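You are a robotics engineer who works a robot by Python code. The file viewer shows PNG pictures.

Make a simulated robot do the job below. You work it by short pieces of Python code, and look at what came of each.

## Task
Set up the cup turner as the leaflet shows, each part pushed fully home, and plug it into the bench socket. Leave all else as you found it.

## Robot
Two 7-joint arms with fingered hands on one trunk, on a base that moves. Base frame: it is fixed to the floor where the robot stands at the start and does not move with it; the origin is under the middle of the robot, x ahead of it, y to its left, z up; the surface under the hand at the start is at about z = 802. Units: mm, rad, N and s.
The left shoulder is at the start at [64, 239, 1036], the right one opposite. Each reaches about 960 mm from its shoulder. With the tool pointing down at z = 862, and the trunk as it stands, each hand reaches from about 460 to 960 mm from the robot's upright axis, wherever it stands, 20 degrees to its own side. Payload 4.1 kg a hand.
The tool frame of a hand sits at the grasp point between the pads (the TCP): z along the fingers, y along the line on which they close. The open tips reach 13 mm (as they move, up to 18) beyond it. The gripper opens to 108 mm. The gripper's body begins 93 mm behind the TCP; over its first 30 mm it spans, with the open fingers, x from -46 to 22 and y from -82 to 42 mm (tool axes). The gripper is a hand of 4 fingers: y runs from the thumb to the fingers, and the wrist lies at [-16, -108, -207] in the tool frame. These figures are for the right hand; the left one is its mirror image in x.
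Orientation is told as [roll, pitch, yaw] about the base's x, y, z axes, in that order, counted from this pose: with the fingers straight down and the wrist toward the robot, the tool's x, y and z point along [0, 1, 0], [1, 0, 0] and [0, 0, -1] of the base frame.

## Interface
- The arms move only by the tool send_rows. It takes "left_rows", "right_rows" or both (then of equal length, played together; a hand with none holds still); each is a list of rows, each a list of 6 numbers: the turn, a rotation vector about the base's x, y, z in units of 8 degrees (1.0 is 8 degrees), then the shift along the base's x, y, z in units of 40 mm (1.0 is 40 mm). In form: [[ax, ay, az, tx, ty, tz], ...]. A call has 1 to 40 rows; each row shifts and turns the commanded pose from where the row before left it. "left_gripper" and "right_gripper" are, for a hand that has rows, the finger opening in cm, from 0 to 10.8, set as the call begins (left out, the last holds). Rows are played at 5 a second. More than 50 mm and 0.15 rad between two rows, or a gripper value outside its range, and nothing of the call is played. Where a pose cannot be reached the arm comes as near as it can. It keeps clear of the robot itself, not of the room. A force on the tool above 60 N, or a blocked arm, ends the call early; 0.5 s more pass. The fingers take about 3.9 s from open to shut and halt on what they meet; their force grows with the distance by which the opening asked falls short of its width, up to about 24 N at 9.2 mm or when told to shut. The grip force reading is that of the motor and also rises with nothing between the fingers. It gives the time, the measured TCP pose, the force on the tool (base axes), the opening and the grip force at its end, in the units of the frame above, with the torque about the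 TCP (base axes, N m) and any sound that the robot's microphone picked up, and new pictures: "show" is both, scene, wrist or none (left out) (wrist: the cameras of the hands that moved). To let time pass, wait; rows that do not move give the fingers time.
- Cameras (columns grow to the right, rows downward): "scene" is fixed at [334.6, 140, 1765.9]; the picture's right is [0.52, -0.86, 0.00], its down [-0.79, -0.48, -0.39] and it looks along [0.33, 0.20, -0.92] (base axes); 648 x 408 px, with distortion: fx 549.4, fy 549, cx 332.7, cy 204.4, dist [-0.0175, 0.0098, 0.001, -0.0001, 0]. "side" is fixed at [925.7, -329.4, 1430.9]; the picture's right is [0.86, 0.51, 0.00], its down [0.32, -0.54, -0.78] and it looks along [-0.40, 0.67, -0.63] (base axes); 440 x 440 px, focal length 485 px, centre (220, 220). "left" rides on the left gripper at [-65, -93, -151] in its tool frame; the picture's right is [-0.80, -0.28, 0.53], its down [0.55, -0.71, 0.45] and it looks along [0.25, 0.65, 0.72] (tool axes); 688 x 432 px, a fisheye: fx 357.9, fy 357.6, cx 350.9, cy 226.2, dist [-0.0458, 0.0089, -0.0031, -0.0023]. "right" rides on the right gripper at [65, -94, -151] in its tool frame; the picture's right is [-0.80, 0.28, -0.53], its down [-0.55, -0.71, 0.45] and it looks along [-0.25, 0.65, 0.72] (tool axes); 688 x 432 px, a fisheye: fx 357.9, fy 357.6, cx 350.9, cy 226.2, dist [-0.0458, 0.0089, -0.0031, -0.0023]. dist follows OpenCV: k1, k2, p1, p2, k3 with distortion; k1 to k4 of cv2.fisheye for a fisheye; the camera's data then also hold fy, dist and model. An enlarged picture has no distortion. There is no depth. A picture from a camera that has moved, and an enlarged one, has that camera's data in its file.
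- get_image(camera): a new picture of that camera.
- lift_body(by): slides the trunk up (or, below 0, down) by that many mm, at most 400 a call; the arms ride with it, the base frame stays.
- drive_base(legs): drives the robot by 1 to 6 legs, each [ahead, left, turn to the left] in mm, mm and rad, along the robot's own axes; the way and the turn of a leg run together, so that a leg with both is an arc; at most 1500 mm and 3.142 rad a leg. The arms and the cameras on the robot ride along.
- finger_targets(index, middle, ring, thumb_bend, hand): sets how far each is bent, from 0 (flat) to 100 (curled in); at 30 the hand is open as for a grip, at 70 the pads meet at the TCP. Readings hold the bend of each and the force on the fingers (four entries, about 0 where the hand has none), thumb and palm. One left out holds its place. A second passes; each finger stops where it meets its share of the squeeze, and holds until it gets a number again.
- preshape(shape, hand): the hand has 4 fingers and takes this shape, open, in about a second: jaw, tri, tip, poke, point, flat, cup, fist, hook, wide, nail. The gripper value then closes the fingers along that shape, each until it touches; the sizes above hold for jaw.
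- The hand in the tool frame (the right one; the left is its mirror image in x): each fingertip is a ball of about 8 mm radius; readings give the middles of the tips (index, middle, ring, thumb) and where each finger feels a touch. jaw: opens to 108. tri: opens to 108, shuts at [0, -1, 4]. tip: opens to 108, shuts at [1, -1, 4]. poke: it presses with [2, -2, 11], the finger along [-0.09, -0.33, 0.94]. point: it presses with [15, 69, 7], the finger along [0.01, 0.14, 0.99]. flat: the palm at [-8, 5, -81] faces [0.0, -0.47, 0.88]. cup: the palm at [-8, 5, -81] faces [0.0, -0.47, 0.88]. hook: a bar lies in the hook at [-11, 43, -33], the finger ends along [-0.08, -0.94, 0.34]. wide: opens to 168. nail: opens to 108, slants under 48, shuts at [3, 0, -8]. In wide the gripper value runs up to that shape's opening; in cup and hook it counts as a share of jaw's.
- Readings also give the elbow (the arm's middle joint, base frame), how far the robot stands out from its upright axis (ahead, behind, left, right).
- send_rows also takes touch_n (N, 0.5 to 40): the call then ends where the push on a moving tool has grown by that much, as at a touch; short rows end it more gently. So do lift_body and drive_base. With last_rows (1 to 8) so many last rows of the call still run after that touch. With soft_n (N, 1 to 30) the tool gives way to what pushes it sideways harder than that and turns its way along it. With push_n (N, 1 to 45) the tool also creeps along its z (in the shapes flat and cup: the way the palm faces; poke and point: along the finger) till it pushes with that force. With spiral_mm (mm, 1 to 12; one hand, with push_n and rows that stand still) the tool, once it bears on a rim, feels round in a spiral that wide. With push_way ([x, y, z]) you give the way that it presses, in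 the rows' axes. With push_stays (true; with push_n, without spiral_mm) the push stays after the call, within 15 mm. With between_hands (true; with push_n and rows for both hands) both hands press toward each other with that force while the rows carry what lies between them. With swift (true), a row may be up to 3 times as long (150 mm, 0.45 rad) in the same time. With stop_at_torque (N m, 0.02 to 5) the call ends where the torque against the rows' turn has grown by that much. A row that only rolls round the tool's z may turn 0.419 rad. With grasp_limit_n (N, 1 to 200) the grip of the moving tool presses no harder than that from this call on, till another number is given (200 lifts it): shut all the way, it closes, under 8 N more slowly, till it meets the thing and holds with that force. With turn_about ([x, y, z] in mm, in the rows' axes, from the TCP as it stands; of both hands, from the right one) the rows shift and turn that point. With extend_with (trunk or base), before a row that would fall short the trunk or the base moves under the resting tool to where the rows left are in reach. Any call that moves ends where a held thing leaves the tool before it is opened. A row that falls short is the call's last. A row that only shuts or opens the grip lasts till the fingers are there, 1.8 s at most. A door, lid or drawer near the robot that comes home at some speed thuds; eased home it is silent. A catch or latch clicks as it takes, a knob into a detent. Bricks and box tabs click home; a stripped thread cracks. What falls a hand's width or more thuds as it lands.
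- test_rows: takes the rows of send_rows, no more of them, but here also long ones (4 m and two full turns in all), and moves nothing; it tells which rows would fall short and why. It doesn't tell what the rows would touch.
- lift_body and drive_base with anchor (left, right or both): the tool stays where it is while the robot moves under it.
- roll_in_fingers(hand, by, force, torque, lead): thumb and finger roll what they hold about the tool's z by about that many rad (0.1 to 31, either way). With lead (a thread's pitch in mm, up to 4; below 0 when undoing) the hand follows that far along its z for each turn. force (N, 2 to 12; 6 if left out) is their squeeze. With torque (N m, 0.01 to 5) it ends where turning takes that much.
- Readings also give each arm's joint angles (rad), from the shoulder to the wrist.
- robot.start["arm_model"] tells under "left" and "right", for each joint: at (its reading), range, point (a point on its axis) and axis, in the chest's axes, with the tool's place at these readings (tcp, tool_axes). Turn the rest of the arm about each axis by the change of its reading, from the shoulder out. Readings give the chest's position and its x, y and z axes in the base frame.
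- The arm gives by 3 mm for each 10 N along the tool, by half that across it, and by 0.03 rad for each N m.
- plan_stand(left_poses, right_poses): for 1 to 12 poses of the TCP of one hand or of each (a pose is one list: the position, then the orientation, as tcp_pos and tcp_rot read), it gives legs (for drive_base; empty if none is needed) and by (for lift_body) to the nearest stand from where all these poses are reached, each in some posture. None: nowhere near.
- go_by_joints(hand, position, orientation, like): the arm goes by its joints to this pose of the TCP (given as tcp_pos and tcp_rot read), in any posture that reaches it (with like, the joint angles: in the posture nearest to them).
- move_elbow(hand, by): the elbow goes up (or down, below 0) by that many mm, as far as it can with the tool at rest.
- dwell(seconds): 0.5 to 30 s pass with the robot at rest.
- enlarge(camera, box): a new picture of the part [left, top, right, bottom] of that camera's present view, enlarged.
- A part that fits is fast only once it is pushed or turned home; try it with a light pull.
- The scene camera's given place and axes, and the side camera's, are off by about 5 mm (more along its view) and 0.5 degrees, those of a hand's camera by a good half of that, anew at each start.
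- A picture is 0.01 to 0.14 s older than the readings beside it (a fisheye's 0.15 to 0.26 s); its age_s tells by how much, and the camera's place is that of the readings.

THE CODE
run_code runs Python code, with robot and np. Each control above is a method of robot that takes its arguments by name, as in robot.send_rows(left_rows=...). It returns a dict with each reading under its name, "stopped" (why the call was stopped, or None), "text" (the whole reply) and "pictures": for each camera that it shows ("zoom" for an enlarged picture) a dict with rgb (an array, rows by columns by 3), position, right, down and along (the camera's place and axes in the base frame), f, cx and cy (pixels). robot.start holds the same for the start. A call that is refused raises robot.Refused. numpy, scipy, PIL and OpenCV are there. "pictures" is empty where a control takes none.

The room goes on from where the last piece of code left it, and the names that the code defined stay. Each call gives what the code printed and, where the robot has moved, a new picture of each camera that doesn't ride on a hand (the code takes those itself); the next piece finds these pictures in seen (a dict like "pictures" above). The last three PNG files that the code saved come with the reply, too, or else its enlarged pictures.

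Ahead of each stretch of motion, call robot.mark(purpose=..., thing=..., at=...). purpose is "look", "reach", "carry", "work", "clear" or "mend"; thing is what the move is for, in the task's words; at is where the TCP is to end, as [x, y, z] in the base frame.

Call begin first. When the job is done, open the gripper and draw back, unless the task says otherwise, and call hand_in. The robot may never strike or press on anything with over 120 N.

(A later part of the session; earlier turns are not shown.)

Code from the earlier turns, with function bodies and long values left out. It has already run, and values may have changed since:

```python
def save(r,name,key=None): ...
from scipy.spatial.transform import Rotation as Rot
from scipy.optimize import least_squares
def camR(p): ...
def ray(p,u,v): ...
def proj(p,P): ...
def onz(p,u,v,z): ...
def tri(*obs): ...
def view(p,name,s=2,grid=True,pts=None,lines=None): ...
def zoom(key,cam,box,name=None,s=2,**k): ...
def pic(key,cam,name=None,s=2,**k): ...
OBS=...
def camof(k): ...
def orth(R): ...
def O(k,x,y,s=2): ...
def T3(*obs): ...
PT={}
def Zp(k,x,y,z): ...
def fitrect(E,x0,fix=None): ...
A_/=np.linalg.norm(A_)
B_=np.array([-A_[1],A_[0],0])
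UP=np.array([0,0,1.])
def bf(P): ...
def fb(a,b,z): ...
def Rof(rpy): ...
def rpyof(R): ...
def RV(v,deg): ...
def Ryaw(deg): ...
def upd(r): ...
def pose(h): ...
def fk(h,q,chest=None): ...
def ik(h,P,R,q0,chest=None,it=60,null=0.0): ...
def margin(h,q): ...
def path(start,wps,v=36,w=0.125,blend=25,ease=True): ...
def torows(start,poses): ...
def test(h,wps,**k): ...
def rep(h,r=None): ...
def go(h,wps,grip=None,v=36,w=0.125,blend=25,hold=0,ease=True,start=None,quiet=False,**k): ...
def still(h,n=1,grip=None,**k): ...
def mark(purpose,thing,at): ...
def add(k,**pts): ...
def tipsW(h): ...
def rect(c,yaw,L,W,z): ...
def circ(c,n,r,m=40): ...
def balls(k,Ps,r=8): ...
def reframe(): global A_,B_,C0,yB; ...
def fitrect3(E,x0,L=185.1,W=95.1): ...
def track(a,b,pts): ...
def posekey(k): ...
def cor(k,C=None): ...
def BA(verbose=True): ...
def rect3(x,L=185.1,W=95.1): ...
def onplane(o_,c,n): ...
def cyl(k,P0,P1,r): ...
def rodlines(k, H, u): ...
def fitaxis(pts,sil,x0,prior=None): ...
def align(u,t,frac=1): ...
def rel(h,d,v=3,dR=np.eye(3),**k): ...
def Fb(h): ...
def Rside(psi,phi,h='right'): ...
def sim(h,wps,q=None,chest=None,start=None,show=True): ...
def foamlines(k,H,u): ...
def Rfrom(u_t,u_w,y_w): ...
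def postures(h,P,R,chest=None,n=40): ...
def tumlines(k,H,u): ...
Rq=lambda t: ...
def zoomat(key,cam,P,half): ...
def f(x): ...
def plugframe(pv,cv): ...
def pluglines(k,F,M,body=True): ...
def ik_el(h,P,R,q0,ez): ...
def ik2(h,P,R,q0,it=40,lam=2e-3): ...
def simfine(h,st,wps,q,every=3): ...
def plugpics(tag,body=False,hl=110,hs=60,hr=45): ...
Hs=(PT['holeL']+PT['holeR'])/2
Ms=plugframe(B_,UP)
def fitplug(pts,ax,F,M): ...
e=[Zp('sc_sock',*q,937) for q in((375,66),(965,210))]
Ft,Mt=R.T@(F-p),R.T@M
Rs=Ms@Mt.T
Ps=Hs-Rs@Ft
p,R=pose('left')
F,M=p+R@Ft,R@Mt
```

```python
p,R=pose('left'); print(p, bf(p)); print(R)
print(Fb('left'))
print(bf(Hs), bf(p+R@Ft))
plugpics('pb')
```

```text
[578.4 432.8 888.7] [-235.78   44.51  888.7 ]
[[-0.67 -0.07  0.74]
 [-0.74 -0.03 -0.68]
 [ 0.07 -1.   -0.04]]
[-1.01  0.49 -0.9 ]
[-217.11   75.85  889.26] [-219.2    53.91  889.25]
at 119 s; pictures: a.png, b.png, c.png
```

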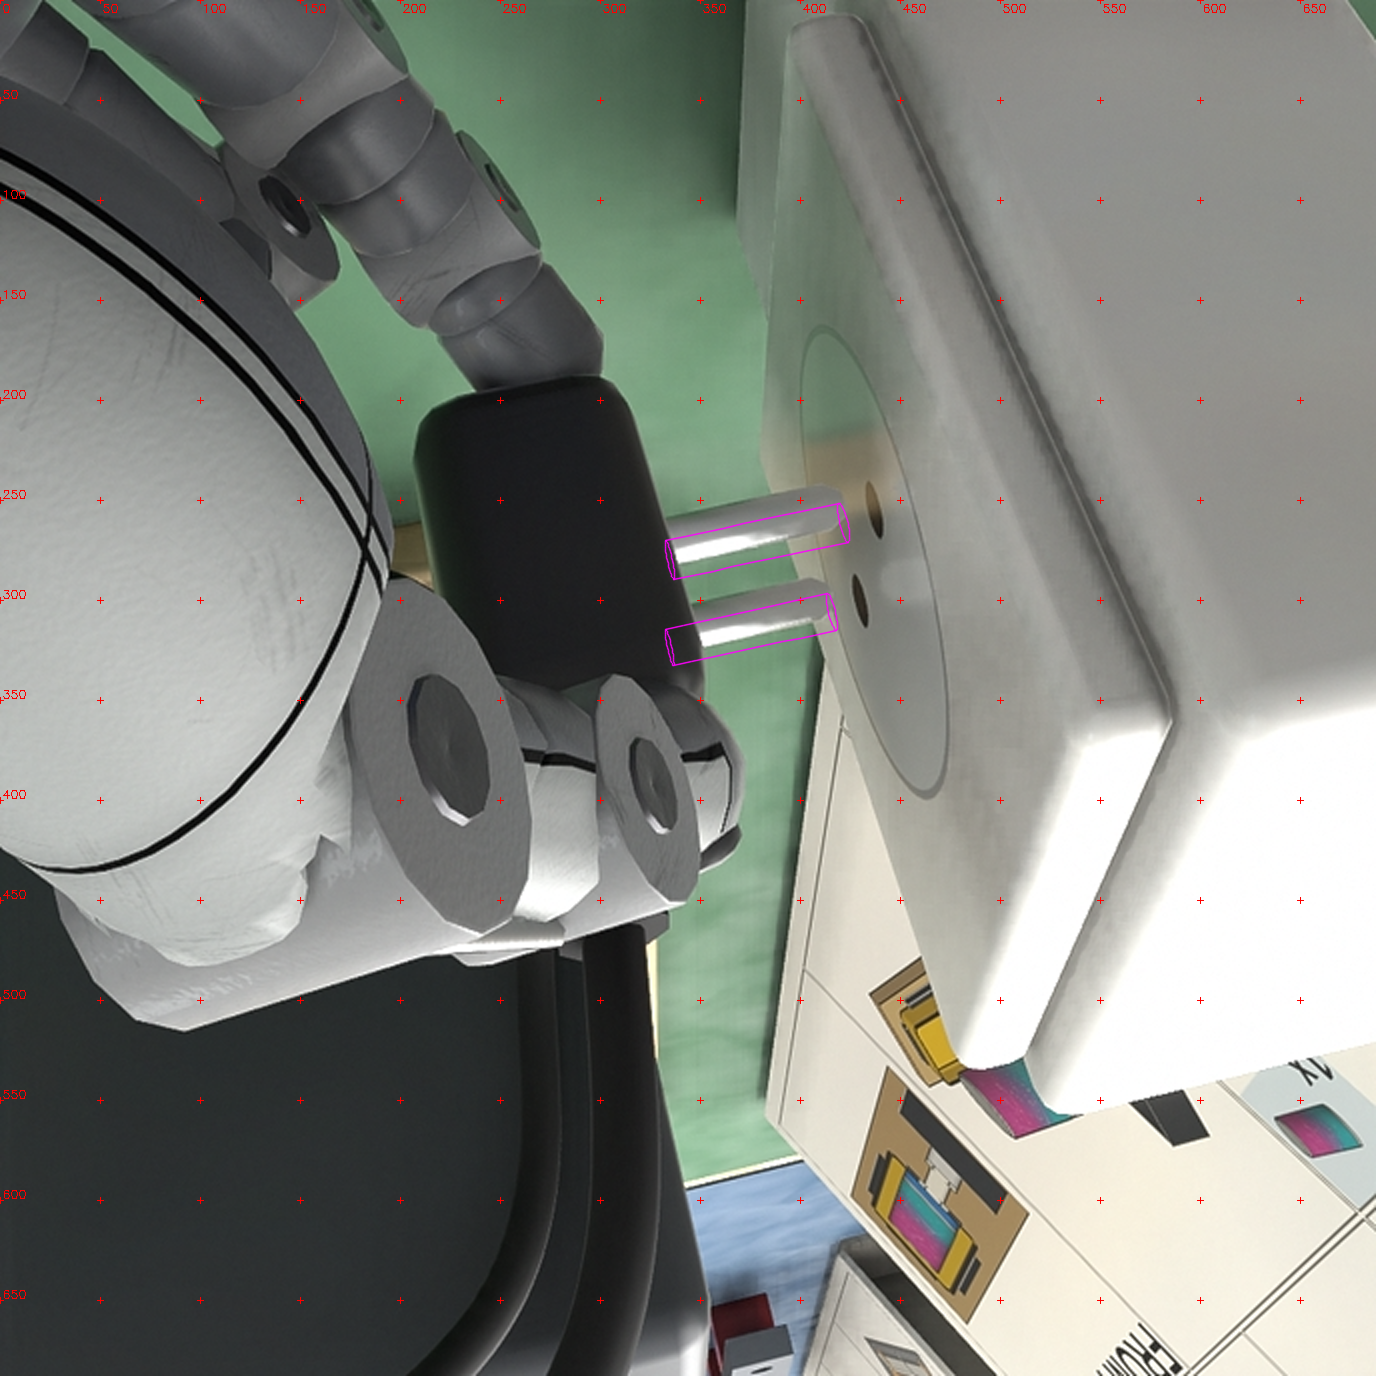

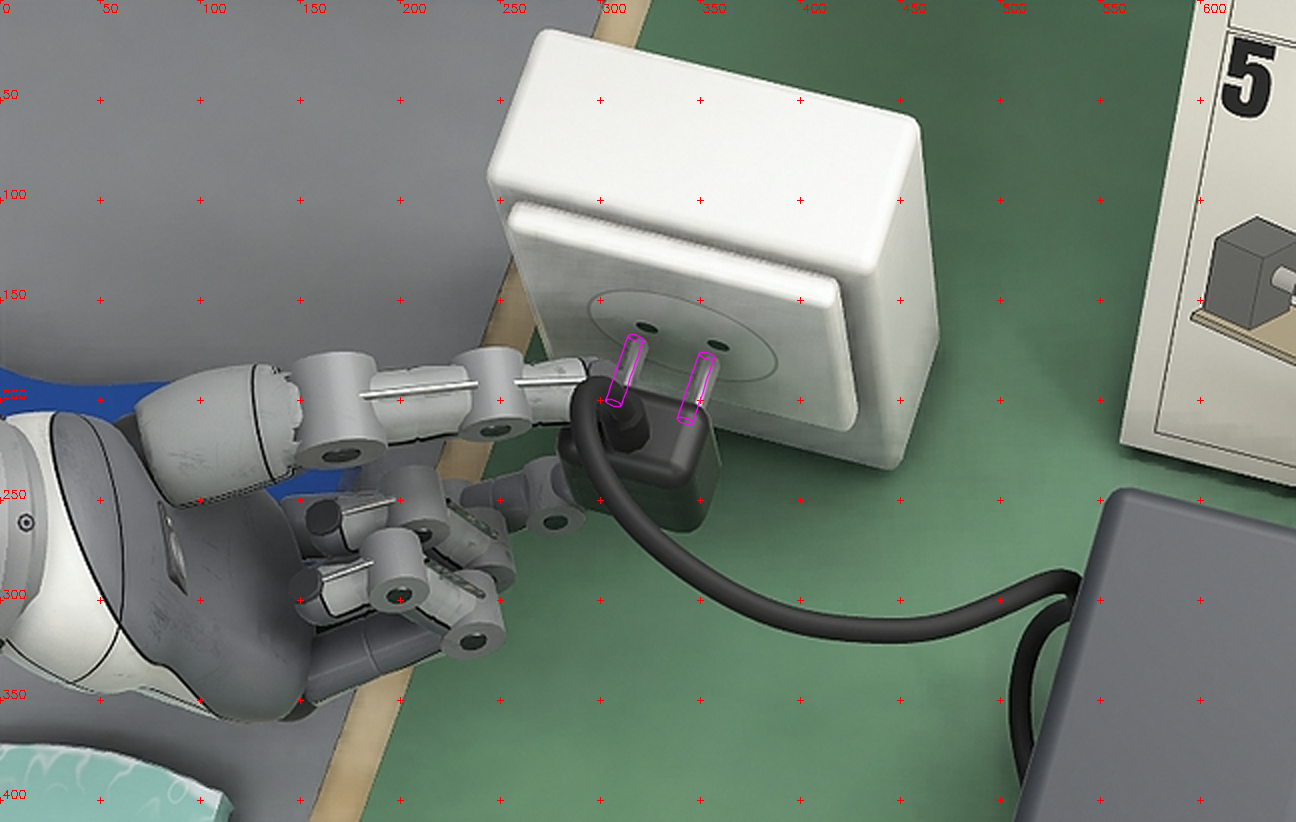

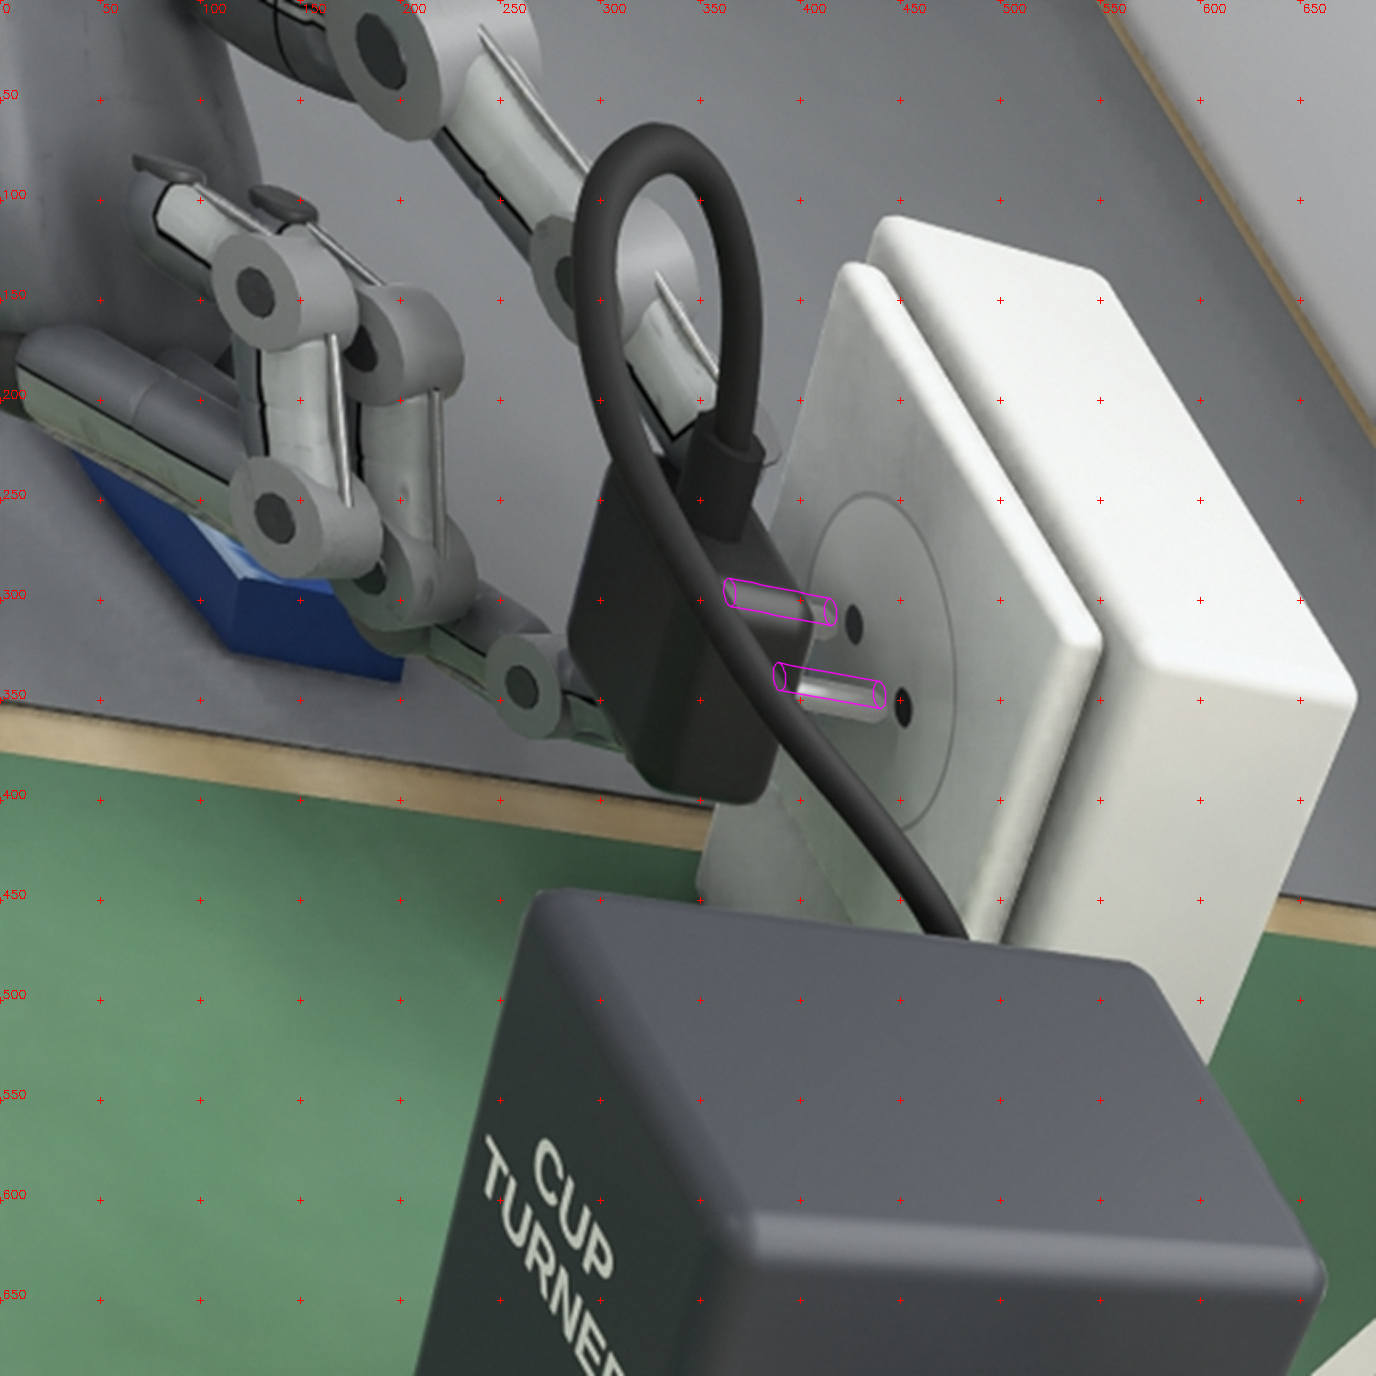

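```python
p,R=pose('left')
P1=p+0.7*A_+0.9*UP+1.5*B_
P2=P1+24*B_
mark('work','plug',P2)
r=go('left',[(P1,R),(P2,R)],v=2.5,blend=1,touch_n=9)
print(bf(pose('left')[0]),Fb('left'))
plugpics('pc')
```

```text
left t 121.9 stop: stopped in row 11 (left hand): the force on the tool changed by as much as was asked; the commanded pose now lies on the row's line, as far along as the tool got | pos [593.4 435.2 889.7] bf [-234.04   59.6   889.7 ] rpy [  61.13   85.71 -161.52] 
  F [-3.2, 0.4, 0.2] T [0.03, 0.01, 0.01] w 33.1 gf 20.3 ff [17.8, 0.0, 0.0, 0.0, 18.0, 0.1] 
  tips [[0.0, 23.0, 4.0], [9.1, -2.3, -64.1], [27.4, -3.7, -70.9], [1.6, -25.7, 3.3]] q [0.185, 1.424, -0.747, 1.573, -0.571, 0.515, -1.454]
  > left_touch: [[0.5, 18.8, 4.3], -, -, [1.5, -21.3, 3.1]]
  > left joints allow a turn about the tool's z of: [1.396, -6.283]
  > stopped in row 11 (left hand): the force on the tool changed by as much as was asked; the commanded pose now lies on the row's line, as far along as the tool got
[-234.04   59.6   889.7 ] [-1.25 -2.97  0.2 ]
at 122 s; pictures: scene, side, a.png, b.png, c.png
```

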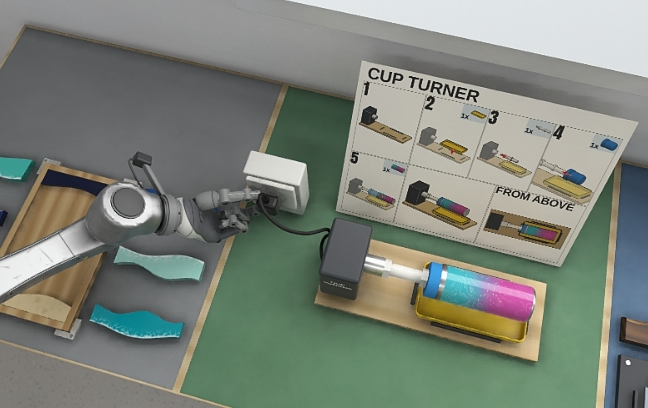

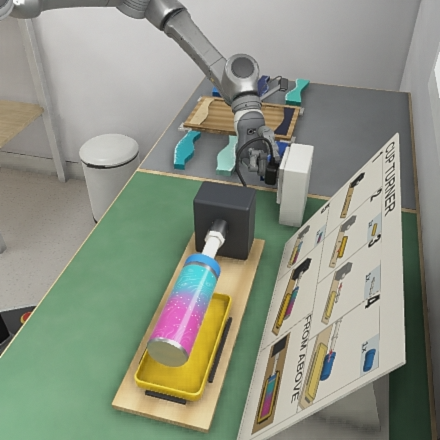

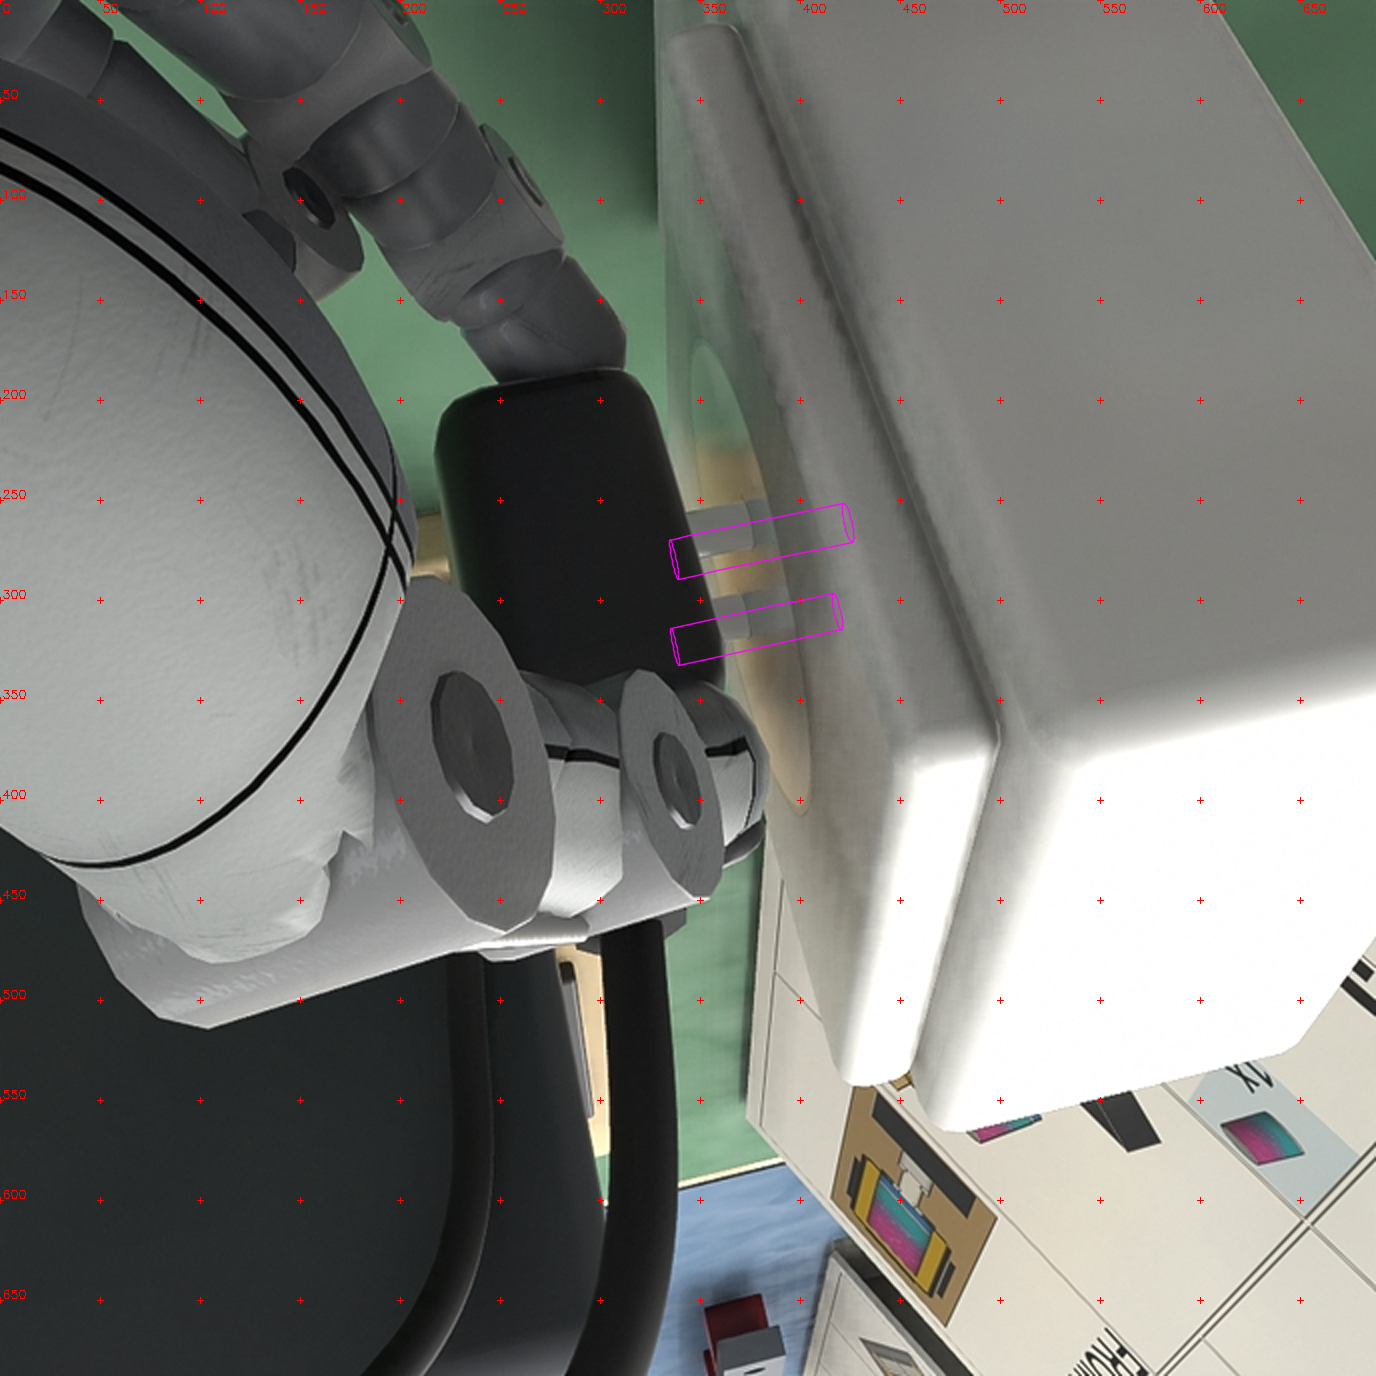

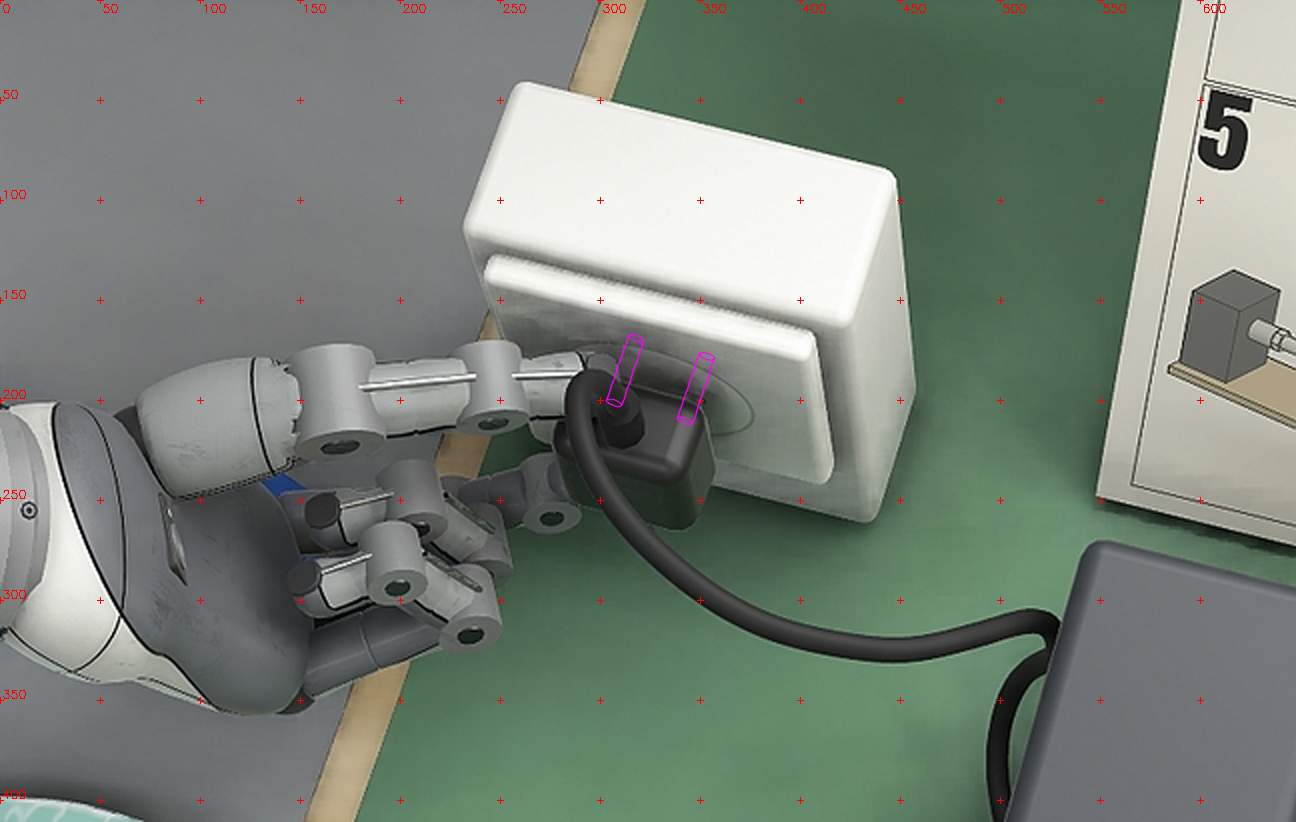

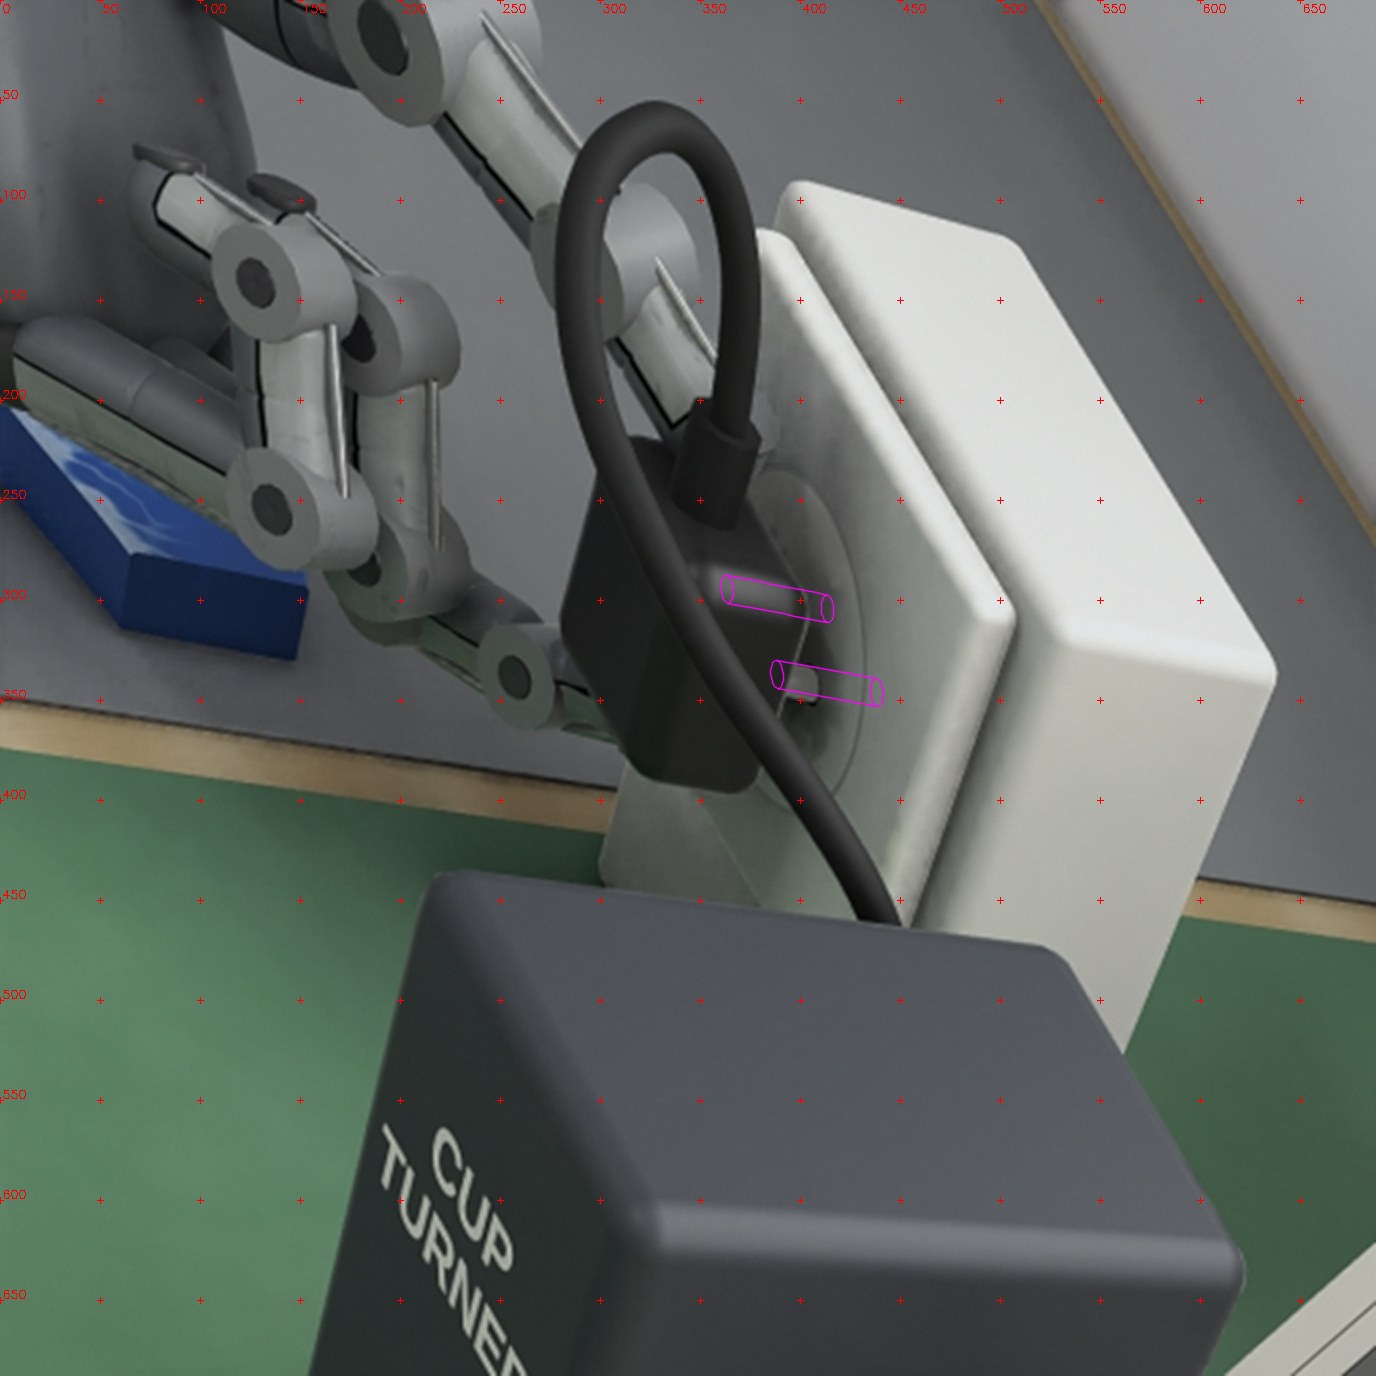

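```python
p,R=pose('left')
mark('work','plug',p+7*B_)
r=go('left',[(p+16*B_,R)],v=2.5,touch_n=17)
print(r['text'][:1500])
print(bf(pose('left')[0]),Fb('left'))
plugpics('pd')
```

```text
left t 123.7 stop: stopped in row 6 (left hand): the force on the tool changed by as much as was asked; the commanded pose now lies on the row's line, as far along as the tool got | pos [596.2 436.6 889.1] bf [-234.64   62.67  889.1 ] rpy [  59.24   85.83 -163.92] 
  F [-9.1, -0.5, -0.3] T [0.04, -0.08, -0.02] w 33.3 gf 20.2 ff [18.4, 0.0, 0.1, 0.1, 18.7, 0.0] 
  tips [[0.0, 23.0, 4.0], [9.1, -2.3, -64.1], [27.4, -3.7, -70.9], [1.7, -26.2, 1.4]] q [0.197, 1.419, -0.75, 1.557, -0.578, 0.532, -1.457]
  > left_touch: [[-0.6, 19.2, 4.0], -, -, [1.8, -20.6, 3.4]]
  > left joints allow a turn about the tool's z of: [1.396, -6.283]
  > stopped in row 6 (left hand): the force on the tool changed by as much as was asked; the commanded pose now lies on the row's line, as far along as the tool got
clock: 123.7
left_tcp_pos: [596.2, 436.6, 889.1]
left_tcp_rot: [1.034, 1.498, -2.861]
left_wrist_force: [-9.1, -0.5, -0.3]
left_wrist_torque: [0.04, -0.08, -0.02]
left_grip_width: 33.3
left_grip_force: 20.2
left_shape: tip
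left_bend: [58.0, 100.0, 100.0, 55.0]
left_finger forces: [18.4, 0.0, 0.1, 0.1, 18.7, 0.0]
left_fingertips: [[0.0, 23.0, 4.0], [9.1, -2.3, -64.1], [27.4, -3.7, -70.9], [1.7, -26.2, 1.4]]
left_touch: [[-0.6, 19.2, 4.0], -, -, [1.8, -20.6, 3.4]]
left_joint angles: [0.197, 1.419, -0.75, 1.557, -0.578, 0.532, -1.457]
left_elbow: [130.8, 612.8, 1134.6]
right_tcp_pos: [503.0, -193.2, 1134.8]
right_tcp_rot: [-0.02, -0.005, 0.849]
right_wrist_force: [0.8, 0.0, -0.1]
right_wrist_torque: [-0.03, -0.02, -0.01]
right_grip_width: 72.0
right_grip_force: 0.0
right_shape: jaw
right_bend: [43.0, 43.0, 43.0, 44.0]
right_finger forces: [0.0, 0.1, 0.0, 0.1, 0.1, 0.0]
right_fingertips: [[9.6, 44.0, 5.0], [-10.0, 43.2, 3.6], [-27.9, 44.1, 0.0], [-4.9, -43.9, 2.8]]
right_joint angles: [0.951, 1.168, -0.379, 2.03, -1.574, 1.457, -3.009]
right_elbow: [315.0, -542.6, 1180.8]
left joints allow a turn about the tool's z of: [1.396, -6.283]
trunk travel left (down, up): [-713.0, 227.0]
robot x, y, heading: [-1.1, -1.6, 0.0]
stands out: [612.0, 289.0, 686.0, 628.0]
chest position: [3.7, -0.1, 1205.7]
chest axes: [[1.0, -0.0003, -0.0018], [0.0003, 1.0, -0.0007], [0.0018, 0.0007, 1.0]]
stopped in row 6 (left hand): the force on the tool changed by as much as was asked; the commanded pose 
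[-234.64   62.67  889.1 ] [-1.97 -8.9  -0.3 ]
at 124 s; pictures: scene, side, a.png, b.png, c.png
```

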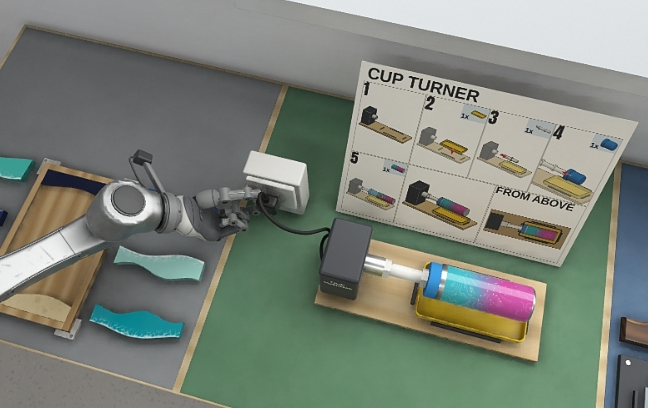

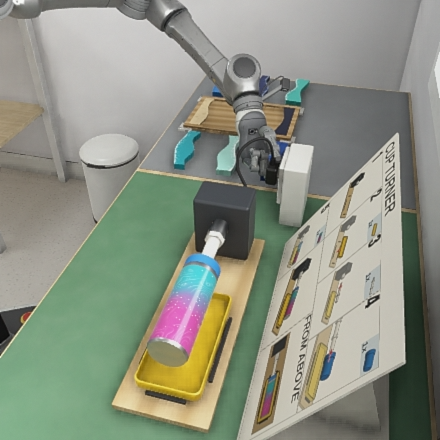

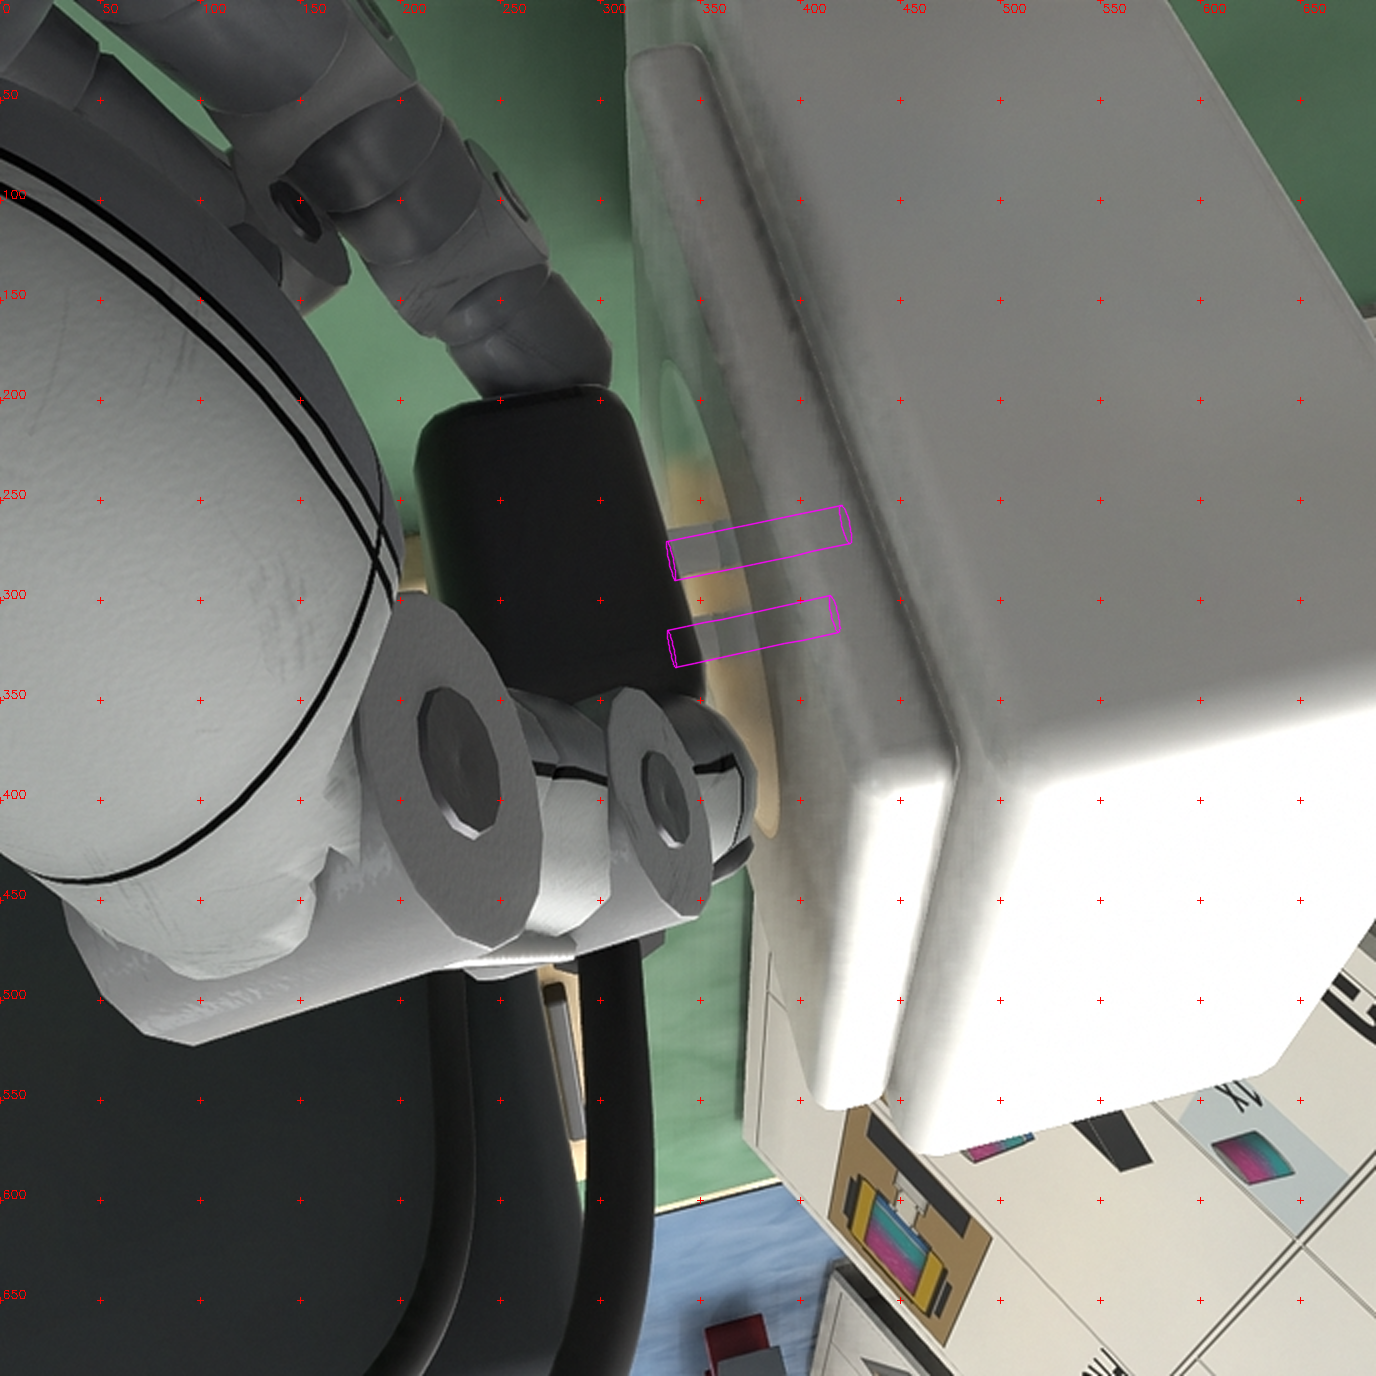

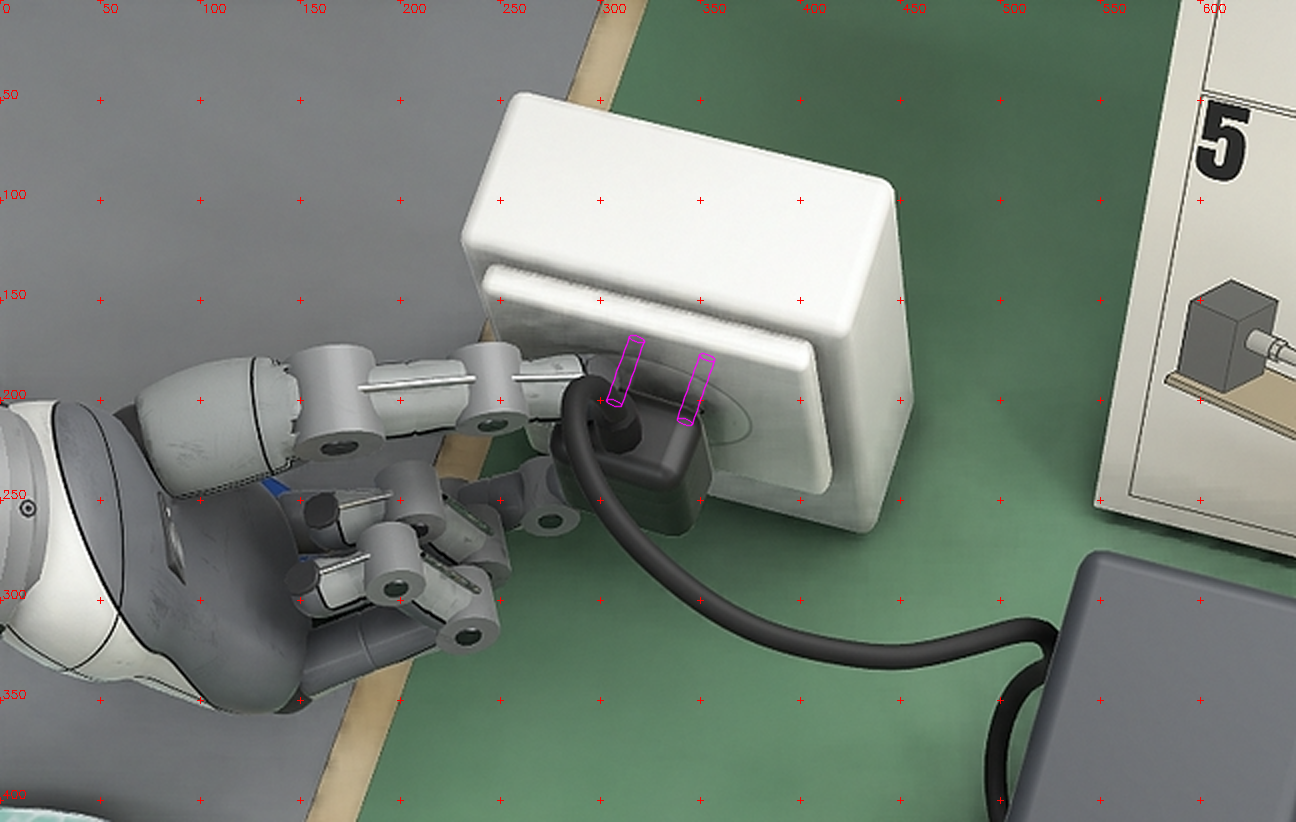

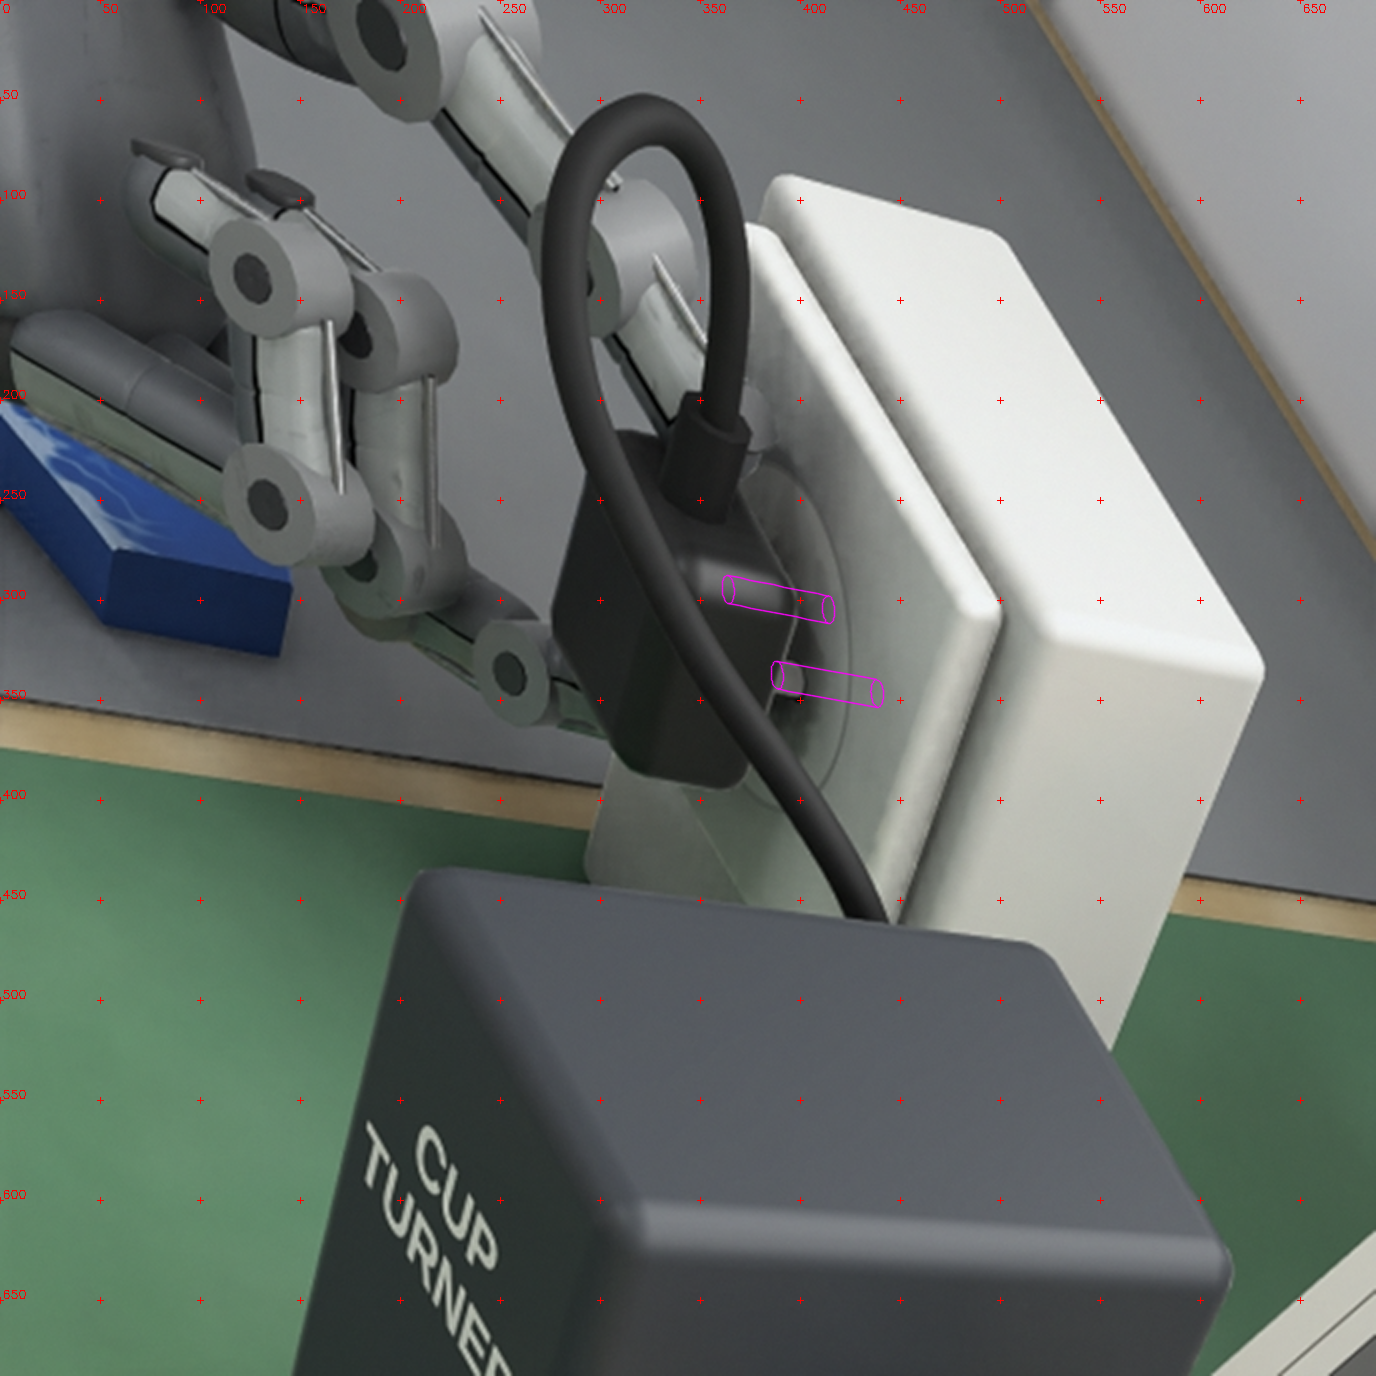

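```python
Q=Hs-12*B_
zoomat('sd_pe','side',Q,32); zoomat('sc_pe','scene',Q,34); zoomat('l_pe','left',Q,55)
view(cor('sd_pe'),'a.png'); view(cor('sc_pe'),'b.png'); view(cor('l_pe'),'c.png')
```

```text
at 124 s; pictures: a.png, b.png, c.png
```

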